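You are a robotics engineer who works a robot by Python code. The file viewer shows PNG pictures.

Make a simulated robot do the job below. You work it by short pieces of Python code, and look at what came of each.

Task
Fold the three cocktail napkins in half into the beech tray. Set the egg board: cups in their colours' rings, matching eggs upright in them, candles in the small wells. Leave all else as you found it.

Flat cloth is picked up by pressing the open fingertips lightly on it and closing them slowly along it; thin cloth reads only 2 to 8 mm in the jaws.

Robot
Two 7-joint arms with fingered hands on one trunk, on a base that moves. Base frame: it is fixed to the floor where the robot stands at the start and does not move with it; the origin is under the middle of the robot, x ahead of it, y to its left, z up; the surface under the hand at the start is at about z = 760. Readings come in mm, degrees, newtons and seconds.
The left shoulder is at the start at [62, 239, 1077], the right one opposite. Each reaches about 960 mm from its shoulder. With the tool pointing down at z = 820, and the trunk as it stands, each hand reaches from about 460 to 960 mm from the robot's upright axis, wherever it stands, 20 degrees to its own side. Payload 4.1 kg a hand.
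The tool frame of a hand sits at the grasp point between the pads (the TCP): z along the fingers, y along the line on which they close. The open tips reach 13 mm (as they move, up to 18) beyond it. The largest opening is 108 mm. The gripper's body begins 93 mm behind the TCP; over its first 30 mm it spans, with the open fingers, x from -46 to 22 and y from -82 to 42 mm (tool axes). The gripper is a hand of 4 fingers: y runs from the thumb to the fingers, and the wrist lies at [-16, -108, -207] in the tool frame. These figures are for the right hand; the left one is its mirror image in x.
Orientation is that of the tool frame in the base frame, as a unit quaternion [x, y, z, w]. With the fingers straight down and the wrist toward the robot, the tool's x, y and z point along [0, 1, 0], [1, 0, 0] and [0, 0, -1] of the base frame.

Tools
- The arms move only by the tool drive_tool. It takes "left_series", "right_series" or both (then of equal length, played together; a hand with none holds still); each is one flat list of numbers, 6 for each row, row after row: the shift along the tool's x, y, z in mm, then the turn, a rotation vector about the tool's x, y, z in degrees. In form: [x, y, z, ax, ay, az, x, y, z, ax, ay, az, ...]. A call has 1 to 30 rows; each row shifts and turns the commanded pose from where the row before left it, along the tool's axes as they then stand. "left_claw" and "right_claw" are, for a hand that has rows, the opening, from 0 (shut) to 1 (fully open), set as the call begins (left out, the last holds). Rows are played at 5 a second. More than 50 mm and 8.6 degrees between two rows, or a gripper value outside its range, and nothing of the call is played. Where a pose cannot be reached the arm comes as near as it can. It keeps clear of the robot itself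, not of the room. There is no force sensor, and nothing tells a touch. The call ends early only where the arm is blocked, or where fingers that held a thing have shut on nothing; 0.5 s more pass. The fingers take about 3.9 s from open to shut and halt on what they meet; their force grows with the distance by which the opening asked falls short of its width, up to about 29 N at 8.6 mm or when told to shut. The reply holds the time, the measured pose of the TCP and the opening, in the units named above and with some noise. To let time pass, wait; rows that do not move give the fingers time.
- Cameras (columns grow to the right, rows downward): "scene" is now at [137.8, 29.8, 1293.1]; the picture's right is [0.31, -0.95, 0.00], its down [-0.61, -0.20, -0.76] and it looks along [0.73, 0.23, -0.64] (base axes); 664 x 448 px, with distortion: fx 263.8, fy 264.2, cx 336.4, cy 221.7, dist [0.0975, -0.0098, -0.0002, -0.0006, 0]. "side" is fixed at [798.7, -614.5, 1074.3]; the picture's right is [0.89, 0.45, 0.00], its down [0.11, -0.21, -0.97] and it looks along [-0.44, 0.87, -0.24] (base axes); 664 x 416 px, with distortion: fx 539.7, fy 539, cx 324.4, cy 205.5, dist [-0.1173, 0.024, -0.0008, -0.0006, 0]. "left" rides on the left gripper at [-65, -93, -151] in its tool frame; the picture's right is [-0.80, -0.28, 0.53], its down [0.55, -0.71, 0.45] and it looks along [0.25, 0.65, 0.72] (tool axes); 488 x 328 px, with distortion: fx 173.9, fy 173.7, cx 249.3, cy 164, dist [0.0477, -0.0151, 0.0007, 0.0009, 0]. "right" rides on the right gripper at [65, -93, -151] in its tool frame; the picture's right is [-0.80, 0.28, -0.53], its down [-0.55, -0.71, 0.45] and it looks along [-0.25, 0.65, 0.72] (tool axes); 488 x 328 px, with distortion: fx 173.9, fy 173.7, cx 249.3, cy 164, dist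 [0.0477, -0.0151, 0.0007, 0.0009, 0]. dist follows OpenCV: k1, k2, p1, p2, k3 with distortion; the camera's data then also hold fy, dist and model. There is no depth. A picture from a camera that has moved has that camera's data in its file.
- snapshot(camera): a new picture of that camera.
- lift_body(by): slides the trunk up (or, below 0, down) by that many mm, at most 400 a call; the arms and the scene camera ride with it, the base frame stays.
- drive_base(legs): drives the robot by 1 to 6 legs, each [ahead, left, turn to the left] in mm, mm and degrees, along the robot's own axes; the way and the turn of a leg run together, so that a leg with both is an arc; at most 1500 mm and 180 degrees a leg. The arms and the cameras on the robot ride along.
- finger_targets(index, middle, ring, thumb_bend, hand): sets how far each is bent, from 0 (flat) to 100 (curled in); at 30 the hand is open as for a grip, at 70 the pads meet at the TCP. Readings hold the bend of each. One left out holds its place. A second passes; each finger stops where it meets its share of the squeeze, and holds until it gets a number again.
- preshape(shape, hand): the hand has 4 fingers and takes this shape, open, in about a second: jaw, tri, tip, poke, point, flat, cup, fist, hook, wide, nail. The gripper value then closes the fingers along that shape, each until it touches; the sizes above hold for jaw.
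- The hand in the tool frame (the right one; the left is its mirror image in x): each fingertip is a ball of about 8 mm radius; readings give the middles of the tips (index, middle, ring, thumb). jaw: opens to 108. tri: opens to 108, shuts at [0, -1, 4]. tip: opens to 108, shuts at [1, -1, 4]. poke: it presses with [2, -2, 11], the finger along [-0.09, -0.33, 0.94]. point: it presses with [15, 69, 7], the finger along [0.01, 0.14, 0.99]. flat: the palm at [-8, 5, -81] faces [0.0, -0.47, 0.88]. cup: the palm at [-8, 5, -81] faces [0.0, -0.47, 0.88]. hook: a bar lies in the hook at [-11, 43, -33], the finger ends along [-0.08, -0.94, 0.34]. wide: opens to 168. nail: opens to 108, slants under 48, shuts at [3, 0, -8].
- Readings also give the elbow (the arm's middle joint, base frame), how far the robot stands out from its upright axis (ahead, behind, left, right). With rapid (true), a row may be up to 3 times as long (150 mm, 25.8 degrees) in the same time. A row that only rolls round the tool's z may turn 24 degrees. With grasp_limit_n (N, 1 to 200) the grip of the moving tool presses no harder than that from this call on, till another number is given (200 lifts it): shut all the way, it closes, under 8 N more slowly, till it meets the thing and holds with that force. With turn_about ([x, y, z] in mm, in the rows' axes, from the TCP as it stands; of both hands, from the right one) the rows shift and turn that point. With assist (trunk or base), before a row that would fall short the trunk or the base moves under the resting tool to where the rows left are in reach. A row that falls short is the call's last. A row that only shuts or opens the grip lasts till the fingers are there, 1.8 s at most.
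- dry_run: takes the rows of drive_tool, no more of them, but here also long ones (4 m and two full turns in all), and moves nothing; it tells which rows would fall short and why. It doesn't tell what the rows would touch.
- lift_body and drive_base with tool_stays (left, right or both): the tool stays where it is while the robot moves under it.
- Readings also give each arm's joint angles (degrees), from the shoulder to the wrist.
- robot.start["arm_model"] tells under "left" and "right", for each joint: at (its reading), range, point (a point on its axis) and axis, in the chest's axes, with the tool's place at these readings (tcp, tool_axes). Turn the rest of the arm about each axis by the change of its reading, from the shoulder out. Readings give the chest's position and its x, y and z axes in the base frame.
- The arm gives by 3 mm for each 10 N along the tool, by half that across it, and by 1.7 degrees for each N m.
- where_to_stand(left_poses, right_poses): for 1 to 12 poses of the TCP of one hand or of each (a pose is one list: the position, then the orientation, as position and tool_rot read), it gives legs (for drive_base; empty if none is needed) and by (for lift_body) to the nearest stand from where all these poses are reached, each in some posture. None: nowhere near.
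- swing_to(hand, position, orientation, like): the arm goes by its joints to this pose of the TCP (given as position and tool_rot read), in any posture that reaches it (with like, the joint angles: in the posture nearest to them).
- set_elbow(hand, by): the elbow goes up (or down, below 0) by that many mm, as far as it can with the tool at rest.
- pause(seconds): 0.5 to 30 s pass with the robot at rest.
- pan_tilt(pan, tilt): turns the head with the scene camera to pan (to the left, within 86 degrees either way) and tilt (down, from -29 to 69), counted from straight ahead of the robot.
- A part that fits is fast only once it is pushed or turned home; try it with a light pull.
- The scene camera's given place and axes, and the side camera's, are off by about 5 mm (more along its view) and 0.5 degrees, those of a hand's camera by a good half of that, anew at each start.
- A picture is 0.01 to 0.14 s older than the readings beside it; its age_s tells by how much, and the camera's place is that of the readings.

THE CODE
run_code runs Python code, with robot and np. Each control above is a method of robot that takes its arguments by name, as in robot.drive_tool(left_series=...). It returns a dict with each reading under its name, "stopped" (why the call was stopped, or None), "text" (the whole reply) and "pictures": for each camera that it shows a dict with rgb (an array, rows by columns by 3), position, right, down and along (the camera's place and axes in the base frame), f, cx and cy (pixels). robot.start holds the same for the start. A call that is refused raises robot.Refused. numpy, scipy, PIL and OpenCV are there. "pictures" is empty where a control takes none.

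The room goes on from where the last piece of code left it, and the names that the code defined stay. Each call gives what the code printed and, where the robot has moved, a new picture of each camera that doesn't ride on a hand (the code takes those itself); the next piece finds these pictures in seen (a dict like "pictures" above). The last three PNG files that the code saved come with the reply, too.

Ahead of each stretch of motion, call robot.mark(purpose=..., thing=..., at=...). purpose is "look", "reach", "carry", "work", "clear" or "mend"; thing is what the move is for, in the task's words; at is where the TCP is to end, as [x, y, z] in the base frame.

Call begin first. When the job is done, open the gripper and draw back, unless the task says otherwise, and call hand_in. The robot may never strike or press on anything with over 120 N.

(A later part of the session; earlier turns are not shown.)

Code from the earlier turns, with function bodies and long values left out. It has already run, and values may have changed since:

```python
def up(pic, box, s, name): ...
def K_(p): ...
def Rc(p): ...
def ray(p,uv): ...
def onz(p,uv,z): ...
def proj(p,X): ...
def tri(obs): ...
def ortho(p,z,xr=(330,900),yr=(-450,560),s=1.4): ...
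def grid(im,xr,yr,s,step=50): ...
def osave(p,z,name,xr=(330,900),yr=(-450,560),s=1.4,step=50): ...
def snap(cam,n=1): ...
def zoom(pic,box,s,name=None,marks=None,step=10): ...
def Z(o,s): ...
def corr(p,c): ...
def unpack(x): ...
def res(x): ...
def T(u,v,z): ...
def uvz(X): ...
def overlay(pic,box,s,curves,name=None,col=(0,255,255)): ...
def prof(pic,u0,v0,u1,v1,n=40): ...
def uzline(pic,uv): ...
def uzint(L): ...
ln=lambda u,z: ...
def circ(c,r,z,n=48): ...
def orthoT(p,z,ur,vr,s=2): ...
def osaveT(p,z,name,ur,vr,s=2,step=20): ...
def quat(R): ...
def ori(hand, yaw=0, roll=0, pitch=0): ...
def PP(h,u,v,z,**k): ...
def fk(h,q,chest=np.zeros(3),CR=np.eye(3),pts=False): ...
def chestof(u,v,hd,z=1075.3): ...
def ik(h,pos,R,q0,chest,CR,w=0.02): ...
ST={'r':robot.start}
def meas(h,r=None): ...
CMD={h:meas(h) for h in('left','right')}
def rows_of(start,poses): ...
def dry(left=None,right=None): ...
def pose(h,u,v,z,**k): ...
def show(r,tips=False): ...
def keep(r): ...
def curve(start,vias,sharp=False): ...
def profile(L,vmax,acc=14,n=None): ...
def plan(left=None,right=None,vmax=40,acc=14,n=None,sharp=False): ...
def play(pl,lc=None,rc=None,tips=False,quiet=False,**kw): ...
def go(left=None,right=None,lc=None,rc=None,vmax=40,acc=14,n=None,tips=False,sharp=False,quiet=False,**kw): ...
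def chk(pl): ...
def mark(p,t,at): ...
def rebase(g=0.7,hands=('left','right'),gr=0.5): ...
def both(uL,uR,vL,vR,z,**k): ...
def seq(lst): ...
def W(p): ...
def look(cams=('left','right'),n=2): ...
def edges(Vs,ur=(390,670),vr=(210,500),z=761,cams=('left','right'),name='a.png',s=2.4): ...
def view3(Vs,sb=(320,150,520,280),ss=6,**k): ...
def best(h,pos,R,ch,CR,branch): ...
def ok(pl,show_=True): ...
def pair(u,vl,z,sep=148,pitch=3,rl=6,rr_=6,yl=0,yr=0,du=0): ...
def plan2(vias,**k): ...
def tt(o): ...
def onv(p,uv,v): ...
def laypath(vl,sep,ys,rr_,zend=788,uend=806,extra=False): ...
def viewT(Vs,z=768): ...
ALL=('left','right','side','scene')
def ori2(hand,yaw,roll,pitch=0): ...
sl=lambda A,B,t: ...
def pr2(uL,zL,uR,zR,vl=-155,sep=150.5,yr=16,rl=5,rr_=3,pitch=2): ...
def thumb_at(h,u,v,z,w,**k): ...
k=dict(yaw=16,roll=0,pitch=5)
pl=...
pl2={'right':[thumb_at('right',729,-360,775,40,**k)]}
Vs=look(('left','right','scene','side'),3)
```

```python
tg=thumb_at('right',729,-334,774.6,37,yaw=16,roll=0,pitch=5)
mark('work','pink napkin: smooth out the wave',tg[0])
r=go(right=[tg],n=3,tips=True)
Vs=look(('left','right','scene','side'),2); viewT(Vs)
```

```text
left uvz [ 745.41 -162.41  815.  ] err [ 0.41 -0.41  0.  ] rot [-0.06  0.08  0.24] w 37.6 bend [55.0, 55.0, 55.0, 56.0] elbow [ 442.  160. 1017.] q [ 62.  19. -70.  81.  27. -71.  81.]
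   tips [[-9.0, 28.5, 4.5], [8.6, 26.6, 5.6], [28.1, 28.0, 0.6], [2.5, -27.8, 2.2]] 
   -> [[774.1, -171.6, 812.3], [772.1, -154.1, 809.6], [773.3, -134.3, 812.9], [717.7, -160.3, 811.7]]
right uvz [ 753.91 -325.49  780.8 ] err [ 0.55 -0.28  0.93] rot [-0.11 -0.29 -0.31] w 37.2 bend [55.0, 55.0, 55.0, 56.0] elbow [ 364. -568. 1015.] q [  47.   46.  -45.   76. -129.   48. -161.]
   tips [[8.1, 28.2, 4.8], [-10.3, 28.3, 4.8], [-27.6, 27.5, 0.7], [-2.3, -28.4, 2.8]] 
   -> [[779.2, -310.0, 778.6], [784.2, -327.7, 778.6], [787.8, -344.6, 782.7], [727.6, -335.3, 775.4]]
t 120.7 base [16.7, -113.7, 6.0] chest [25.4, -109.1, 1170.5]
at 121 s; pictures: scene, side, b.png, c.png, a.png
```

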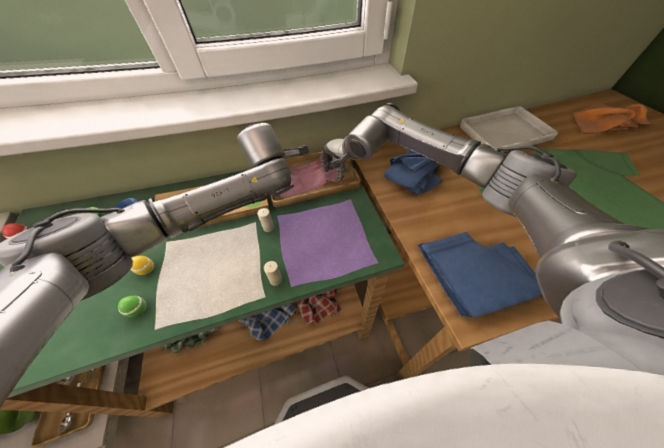

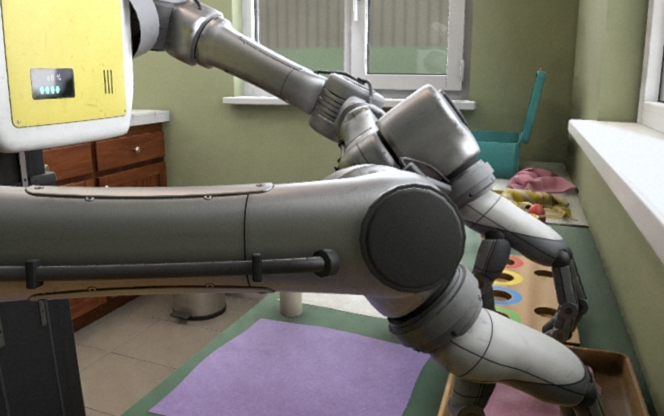

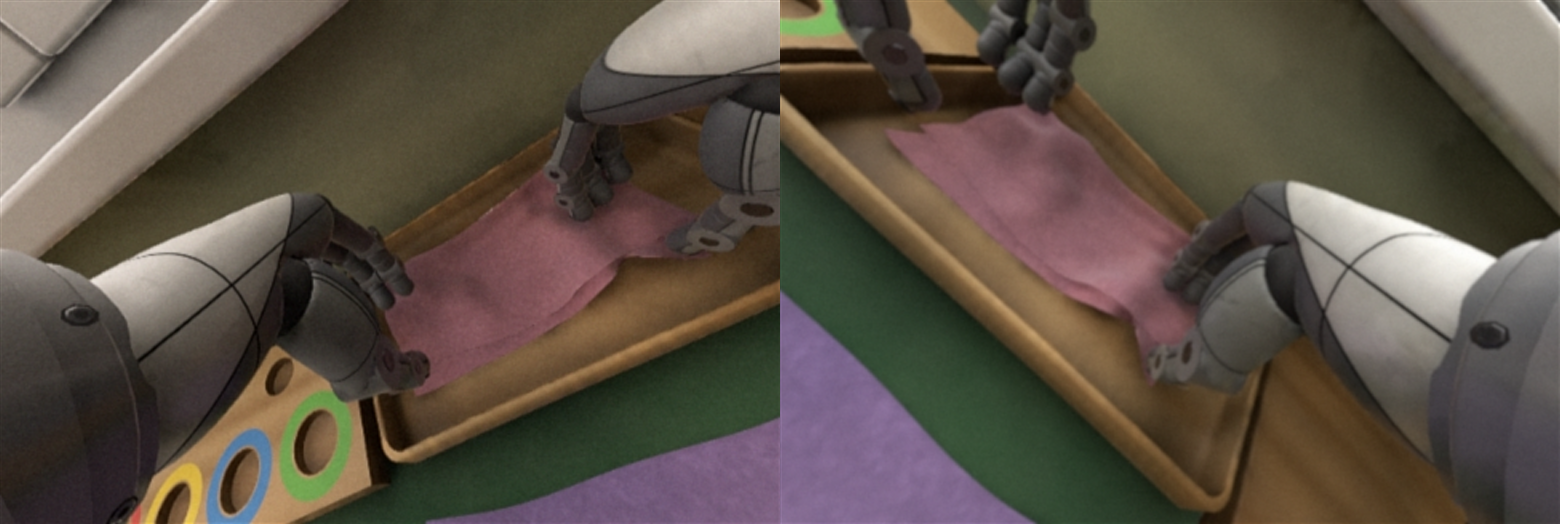

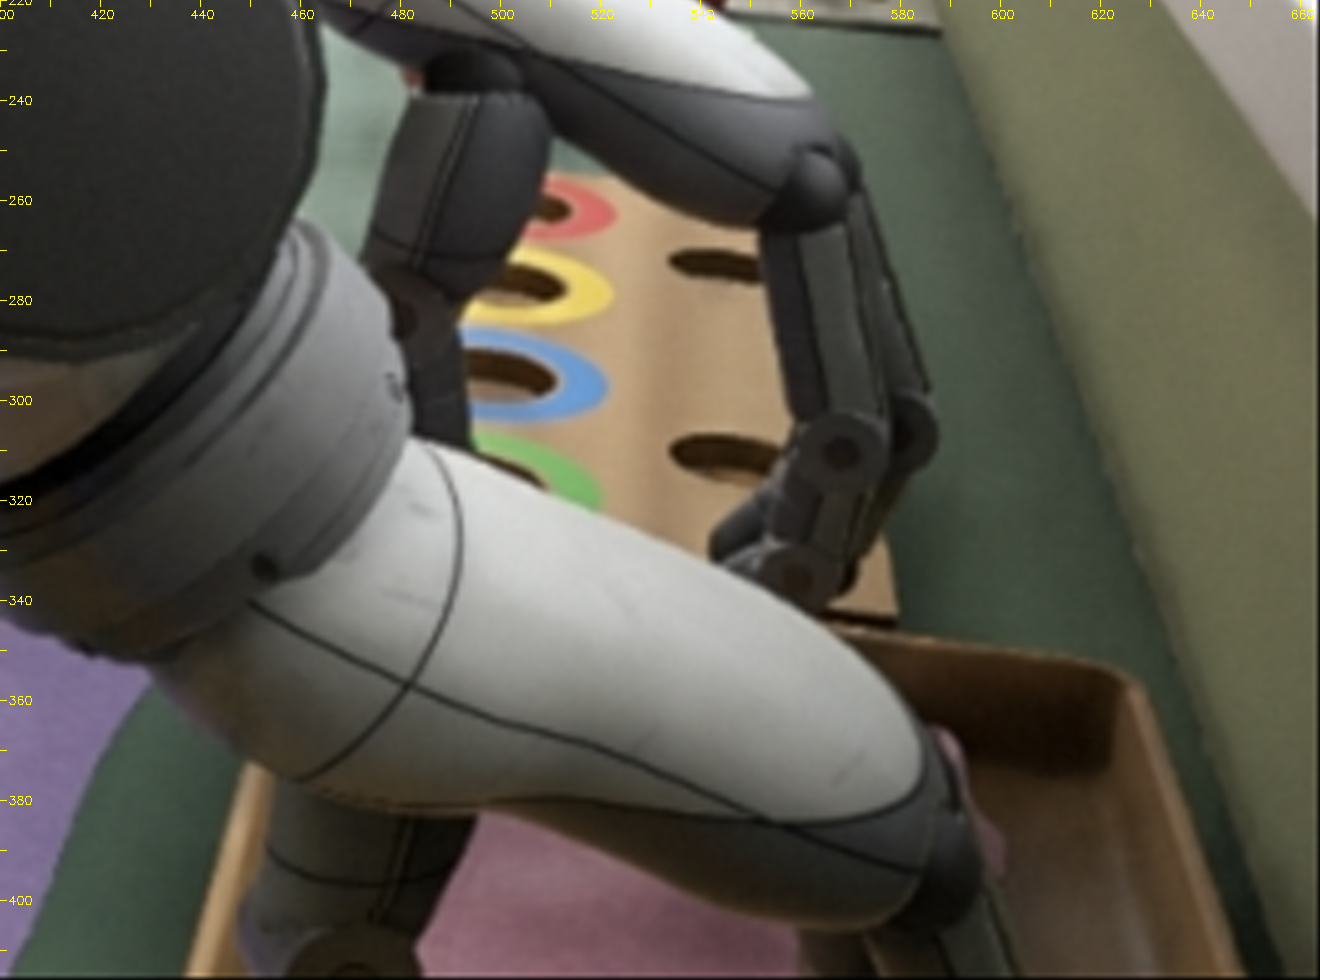

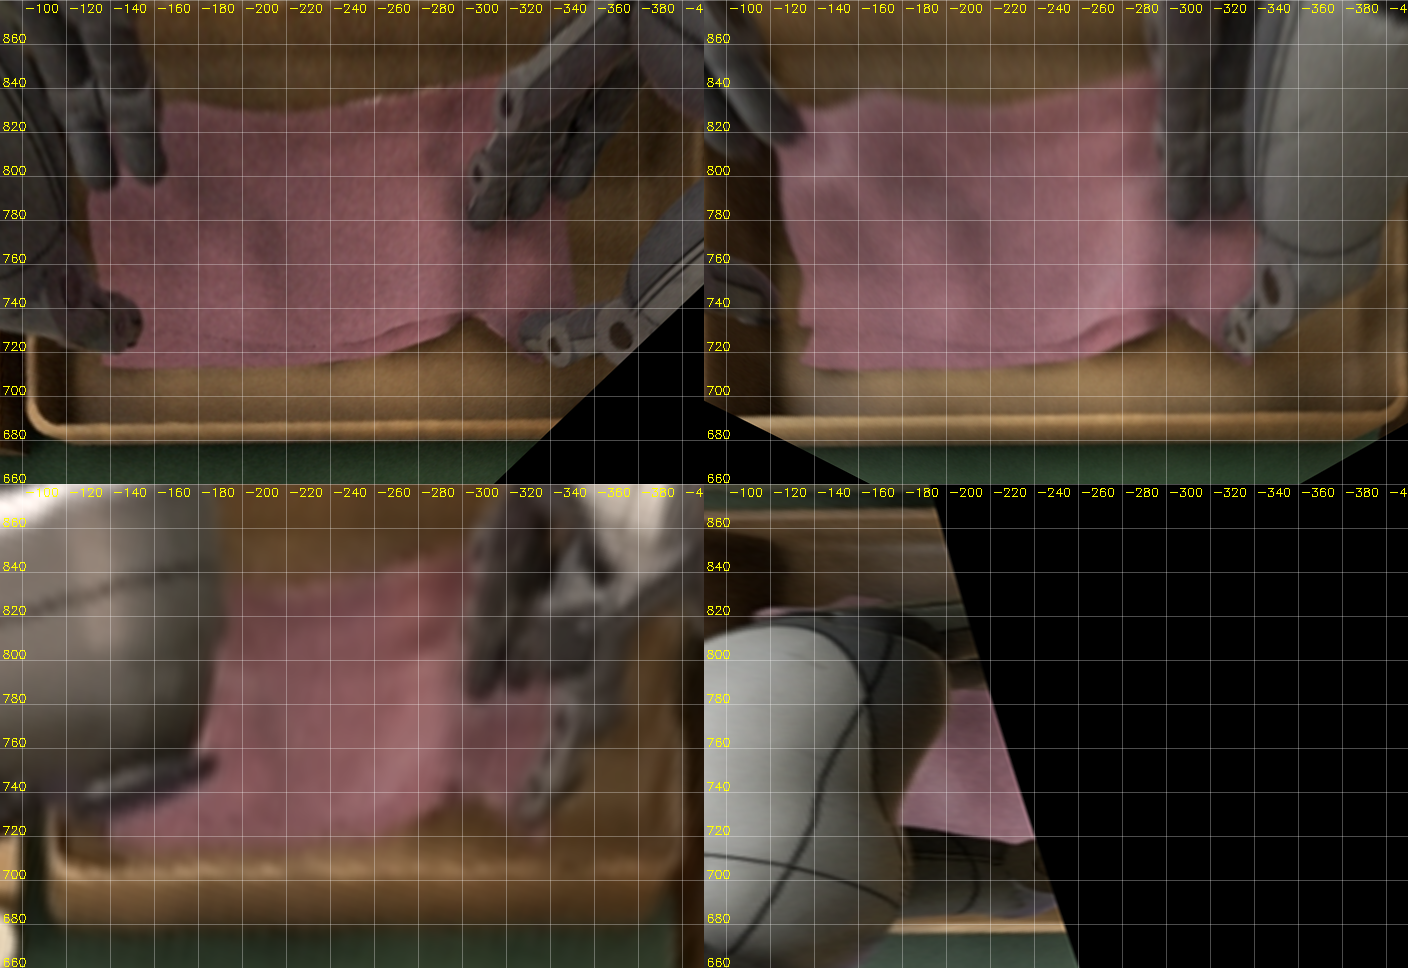

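```python
tg=thumb_at('right',729,-357,774.3,37,yaw=16,roll=0,pitch=5)
mark('work','pink napkin: smooth out the wave',tg[0])
r=go(right=[tg],n=6,tips=True)
Vs=look(('left','right','scene','side'),2); viewT(Vs)
```

```text
left uvz [ 745.31 -162.4   815.1 ] err [ 0.31 -0.4   0.1 ] rot [-0.06  0.08  0.24] w 37.6 bend [55.0, 55.0, 55.0, 56.0] elbow [ 442.  160. 1017.] q [ 62.  19. -70.  81.  27. -71.  81.]
   tips [[-9.0, 28.5, 4.5], [8.6, 26.6, 5.6], [28.1, 28.0, 0.6], [2.5, -27.8, 2.2]] 
   -> [[774.0, -171.5, 812.4], [772.0, -154.1, 809.7], [773.2, -134.3, 813.0], [717.6, -160.3, 811.8]]
right uvz [ 753.86 -348.91  780.3 ] err [ 0.5  -0.71  0.73] rot [-0.12 -0.12 -0.31] w 40.8 bend [55.0, 55.0, 55.0, 54.0] elbow [ 356. -579. 1019.] q [  46.   48.  -44.   75. -126.   47. -164.]
   tips [[8.1, 28.2, 4.8], [-9.8, 27.1, 3.9], [-27.6, 27.5, 0.7], [-1.9, -29.2, 2.9]] 
   -> [[779.1, -333.4, 778.0], [782.8, -351.0, 778.8], [787.8, -368.1, 782.1], [726.6, -358.6, 774.8]]
t 122.2 base [16.7, -113.7, 6.0] chest [25.2, -109.1, 1170.5]
at 122 s; pictures: scene, side, b.png, c.png, a.png
```

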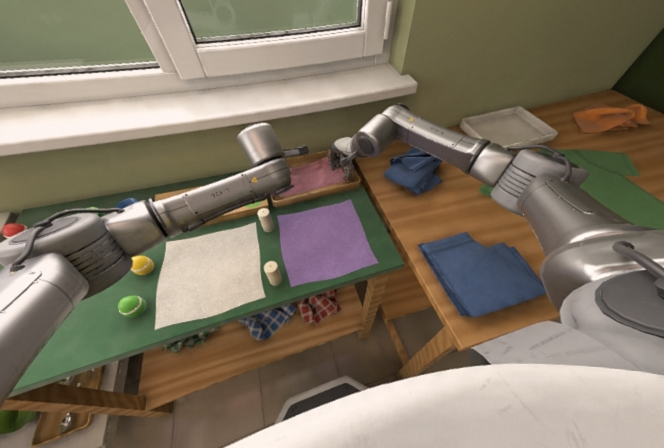

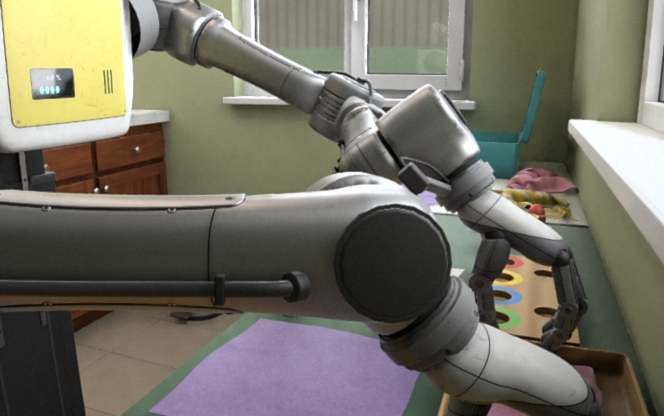

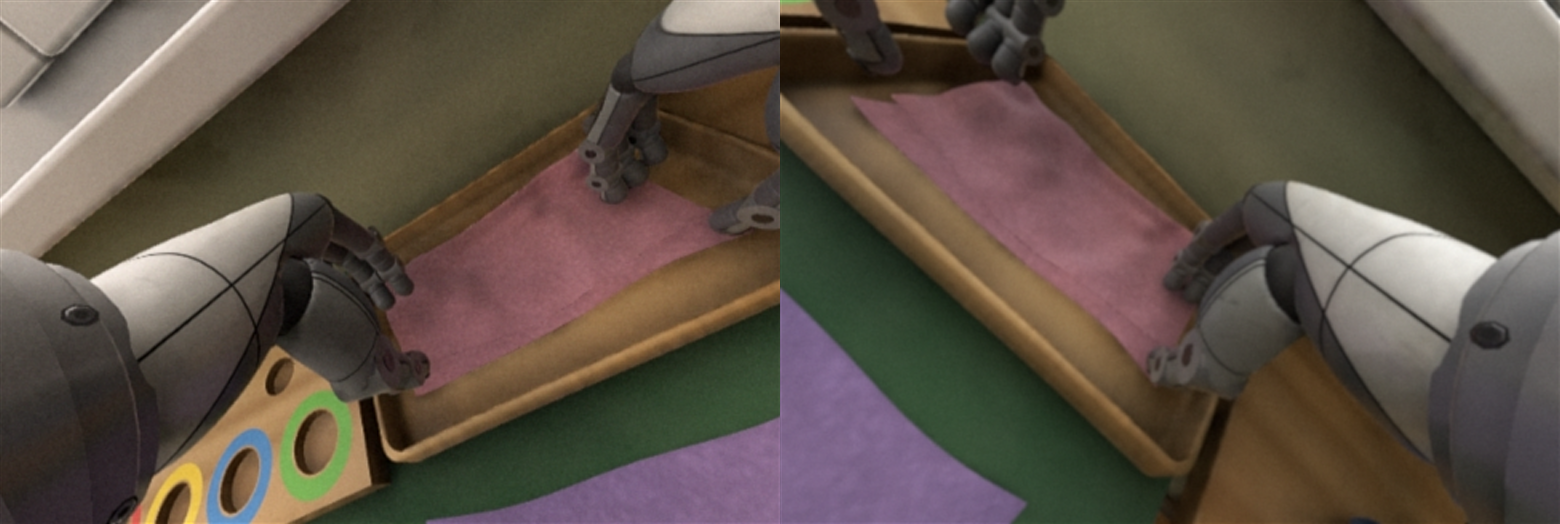

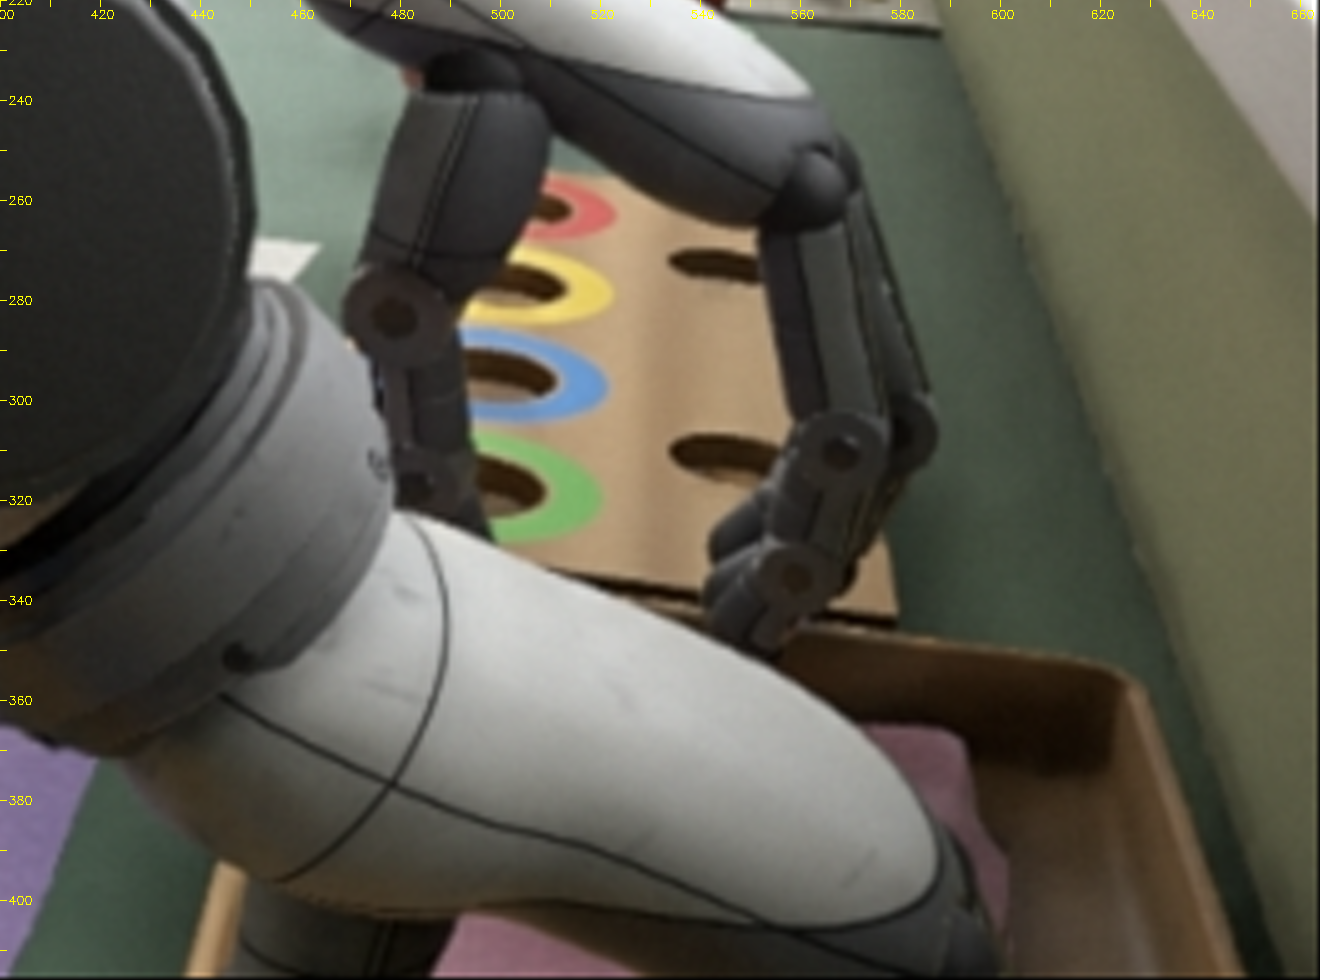

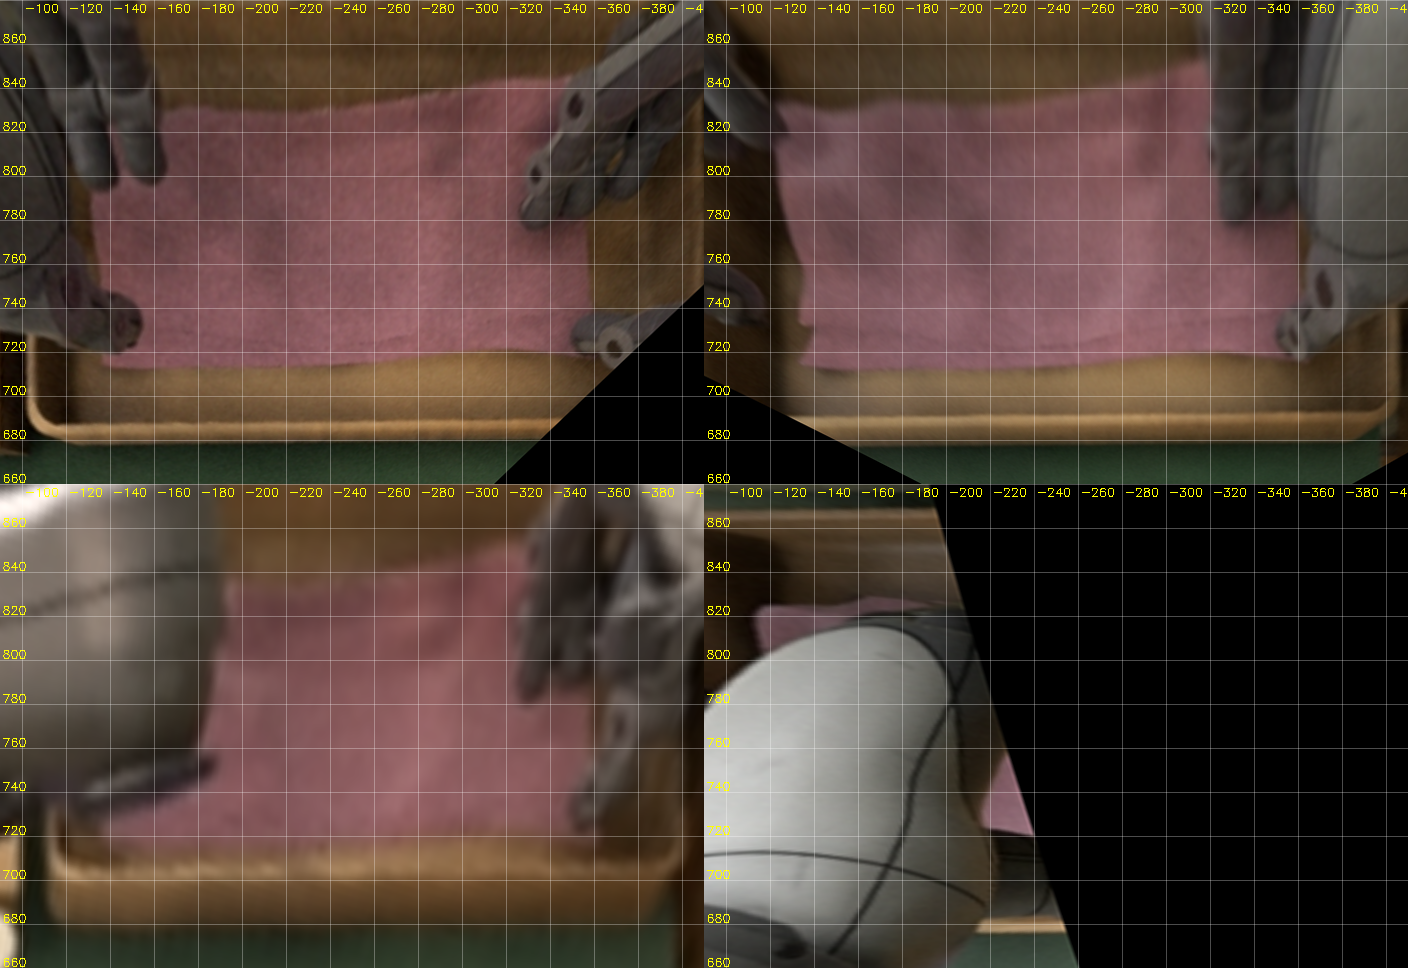

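```python
kR=dict(yaw=15,roll=0,pitch=6); kL=dict(yaw=-15,roll=2,pitch=6)
R1=thumb_at('right',730,-357,783,38,**kR); R2=thumb_at('right',749,-350,784,38,**kR); R3=thumb_at('right',751,-349,775.8,38,**kR)
L1=thumb_at('left',735,-150,797,37,yaw=-11,roll=3,pitch=5); L3=thumb_at('left',742,-147,775.8,37,**kL)
pl=plan([L1,L3],[R1,R2,R3],n=7)
for h in pl: print(h,[uvz(p[0]).round(1).tolist() for p in pl[h]])
print(ok(pl))
for h,P in(('left',L3),('right',R3)):
    tp=np.array(ST['r'][h+'_fingertips']); print(h,uvz(tp@P[1].T+P[0]).round(1).tolist())
```

```text
left [[746.0, -161.5, 814.9], [748.6, -160.2, 814.1], [752.9, -158.5, 810.9], [757.6, -157.0, 805.6], [762.4, -155.9, 796.9], [765.3, -155.3, 786.1], [766.5, -155.2, 781.6]]
right [[753.4, -348.3, 781.6], [754.0, -348.4, 786.6], [760.2, -346.8, 789.4], [768.1, -343.9, 789.7], [774.8, -341.0, 788.5], [775.7, -340.6, 783.6], [775.9, -340.5, 781.6]]
True
left [[792.0, -171.3, 780.4], [794.8, -153.9, 778.5], [800.7, -135.2, 782.9], [740.6, -145.8, 776.4]]
right [[801.4, -325.2, 779.7], [804.8, -342.8, 780.5], [809.5, -360.0, 783.8], [748.6, -349.7, 775.6]]
at 122 s; pictures: scene, side
```

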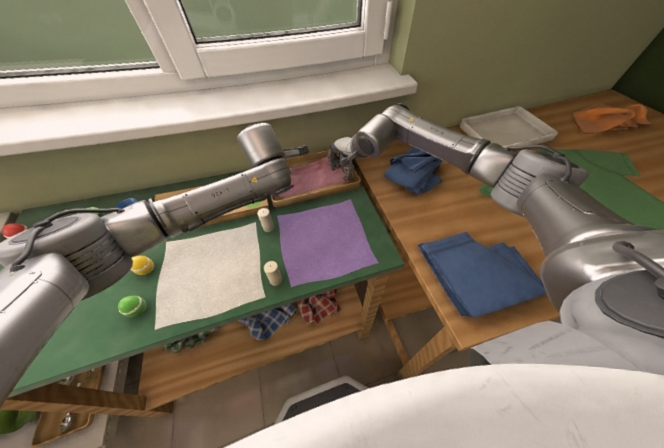

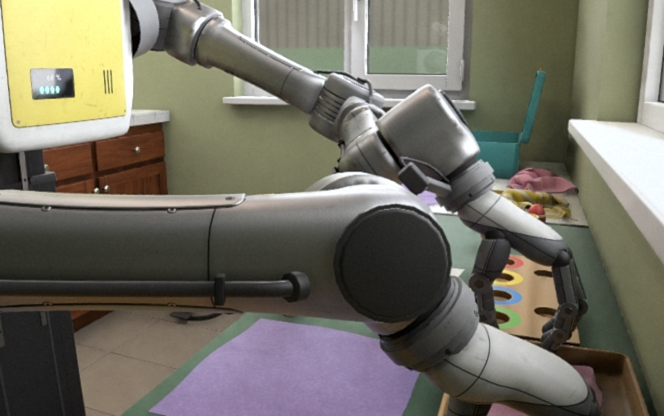

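```python
L3=thumb_at('left',742,-147,775.3,37,**kL)
pl=plan([L1,L3],[R1,R2,R3],n=8)
mark('work','pink napkin: line up the edges',R3[0])
r=play(pl,tips=True)
Vs=look(('left','right','scene','side'),2); viewT(Vs)
```

```text
left uvz [ 767.1  -155.94  781.  ] err [ 0.64 -0.79 -0.08] rot [-0.3   0.05  0.27] w 38.0 bend [55.0, 55.0, 55.0, 56.0] elbow [ 437.  171. 1010.] q [ 61.  20. -74.  76.  26. -55.  68.]
   tips [[-9.0, 28.5, 4.5], [8.6, 26.6, 5.6], [28.1, 28.0, 0.6], [2.5, -27.8, 2.2]] 
   -> [[792.7, -172.0, 779.9], [795.4, -154.6, 777.9], [801.3, -135.8, 782.2], [741.2, -146.7, 775.8]]
right uvz [ 775.94 -340.67  781.9 ] err [ 0.06 -0.22  0.33] rot [-0.19 -0.04 -0.11] w 40.0 bend [55.0, 55.0, 55.0, 55.0] elbow [ 368. -562. 1016.] q [  48.   45.  -44.   70. -127.   46. -165.]
   tips [[8.1, 28.2, 4.8], [-9.8, 28.5, 4.8], [-27.6, 27.5, 0.7], [-3.1, -27.6, 3.6]] 
   -> [[801.4, -325.5, 780.0], [806.3, -342.7, 780.1], [809.5, -360.3, 784.2], [750.6, -350.6, 775.5]]
t 124.3 base [16.7, -113.7, 6.0] chest [25.4, -109.0, 1170.5]
at 124 s; pictures: scene, side, b.png, c.png, a.png
```

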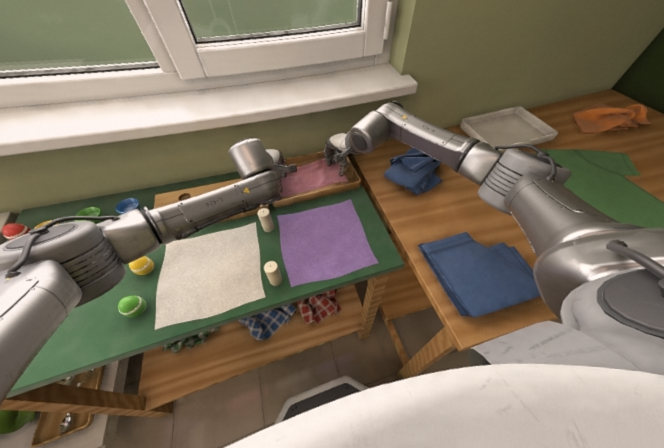

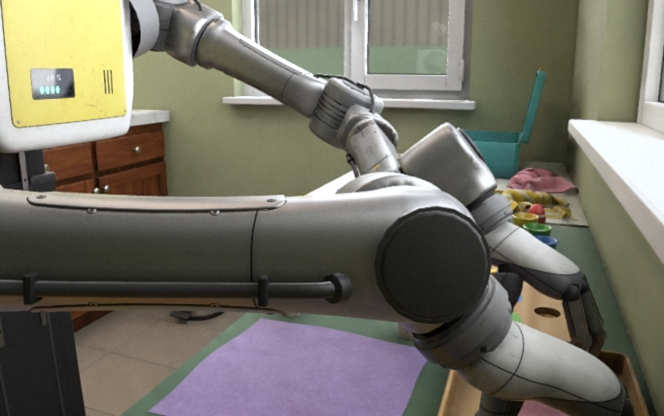

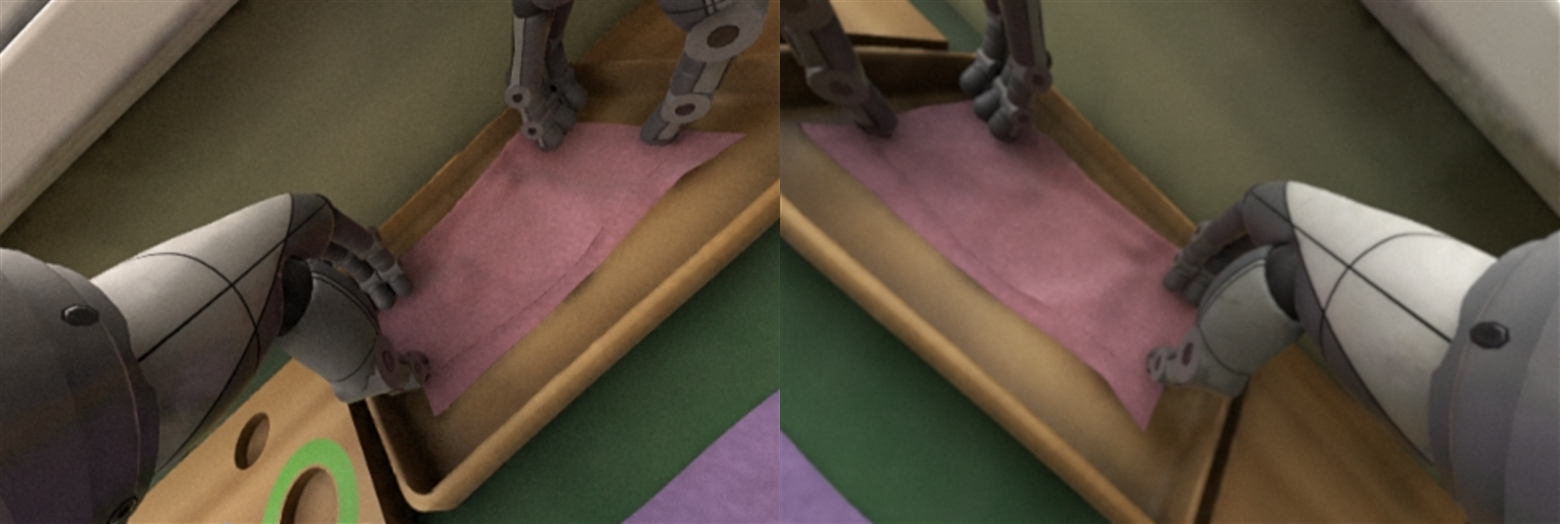

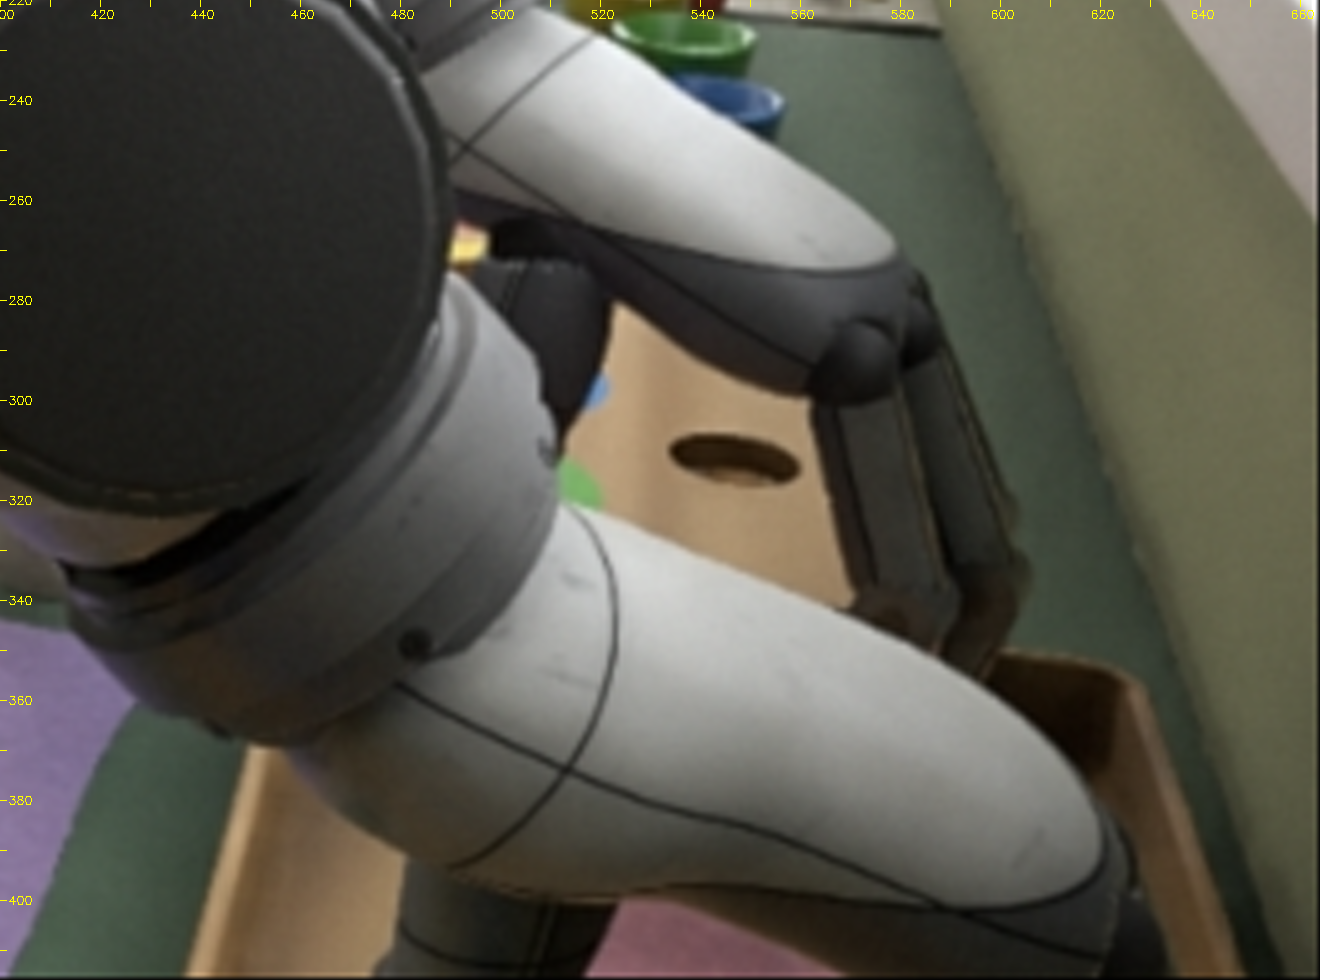

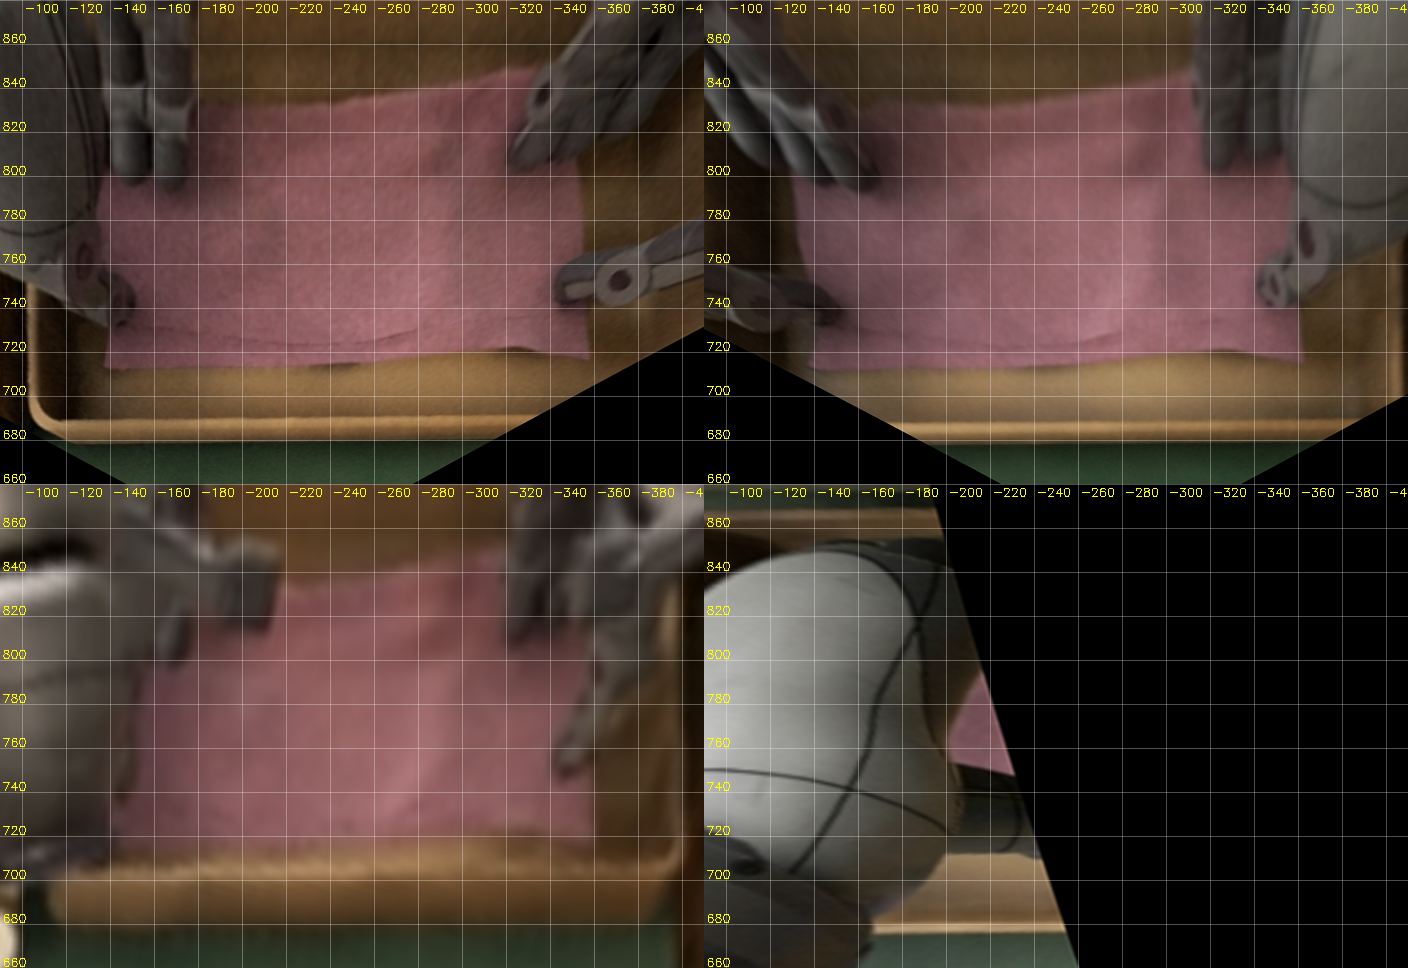

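```python
La=thumb_at('left',741,-147,774.6,37,**kL); Lb=thumb_at('left',727,-147,774.5,37,**kL)
Ra=thumb_at('right',750,-349.5,775.1,38,**kR); Rb=thumb_at('right',733,-351,775.0,38,**kR)
pl=plan([La,Lb],[Ra,Rb],n=6)
pl={h:[{'left':La,'right':Ra}[h]]+plan([Lb],[Rb],n=5)[h] for h in('left','right')}
for h,dz in(('left',La),('right',Ra)):
    pl[h]=[(np.array([p[0][0],p[0][1],dz[0][2]]),p[1]) for p in pl[h]]
if ok(pl):
    mark('work','pink napkin: line up the edges',Rb[0])
    r=play(pl,tips=True)
    Vs=look(('left','right','scene','side'),2); viewT(Vs)
```

```text
left uvz [ 751.97 -155.45  780.5 ] err [ 0.5  -0.3   0.12] rot [-0.3   0.05  0.27] w 40.0 bend [55.0, 55.0, 55.0, 54.0] elbow [ 434.  180. 1005.] q [ 60.  21. -74.  79.  24. -57.  70.]
   tips [[-9.0, 28.5, 4.5], [8.6, 26.6, 5.6], [28.1, 28.0, 0.6], [2.5, -27.8, 2.2]] 
   -> [[777.5, -171.5, 779.4], [780.3, -154.1, 777.4], [786.1, -135.3, 781.7], [726.0, -146.3, 775.3]]
right uvz [ 758.56 -342.47  781.9 ] err [ 0.68 -0.01  1.03] rot [-0.19 -0.04 -0.11] w 38.0 bend [55.0, 55.0, 55.0, 57.0] elbow [ 362. -577. 1027.] q [  48.   48.  -47.   74. -127.   45. -160.]
   tips [[8.1, 28.2, 4.8], [-9.8, 28.5, 4.8], [-27.6, 27.5, 0.7], [-2.2, -27.1, 3.3]] 
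   -> [[784.1, -327.3, 780.0], [789.0, -344.5, 780.1], [792.2, -362.1, 784.2], [733.4, -351.5, 775.8]]
t 125.7 base [16.7, -113.7, 6.0] chest [24.9, -108.9, 1170.8]
at 126 s; pictures: scene, side, b.png, c.png, a.png
```

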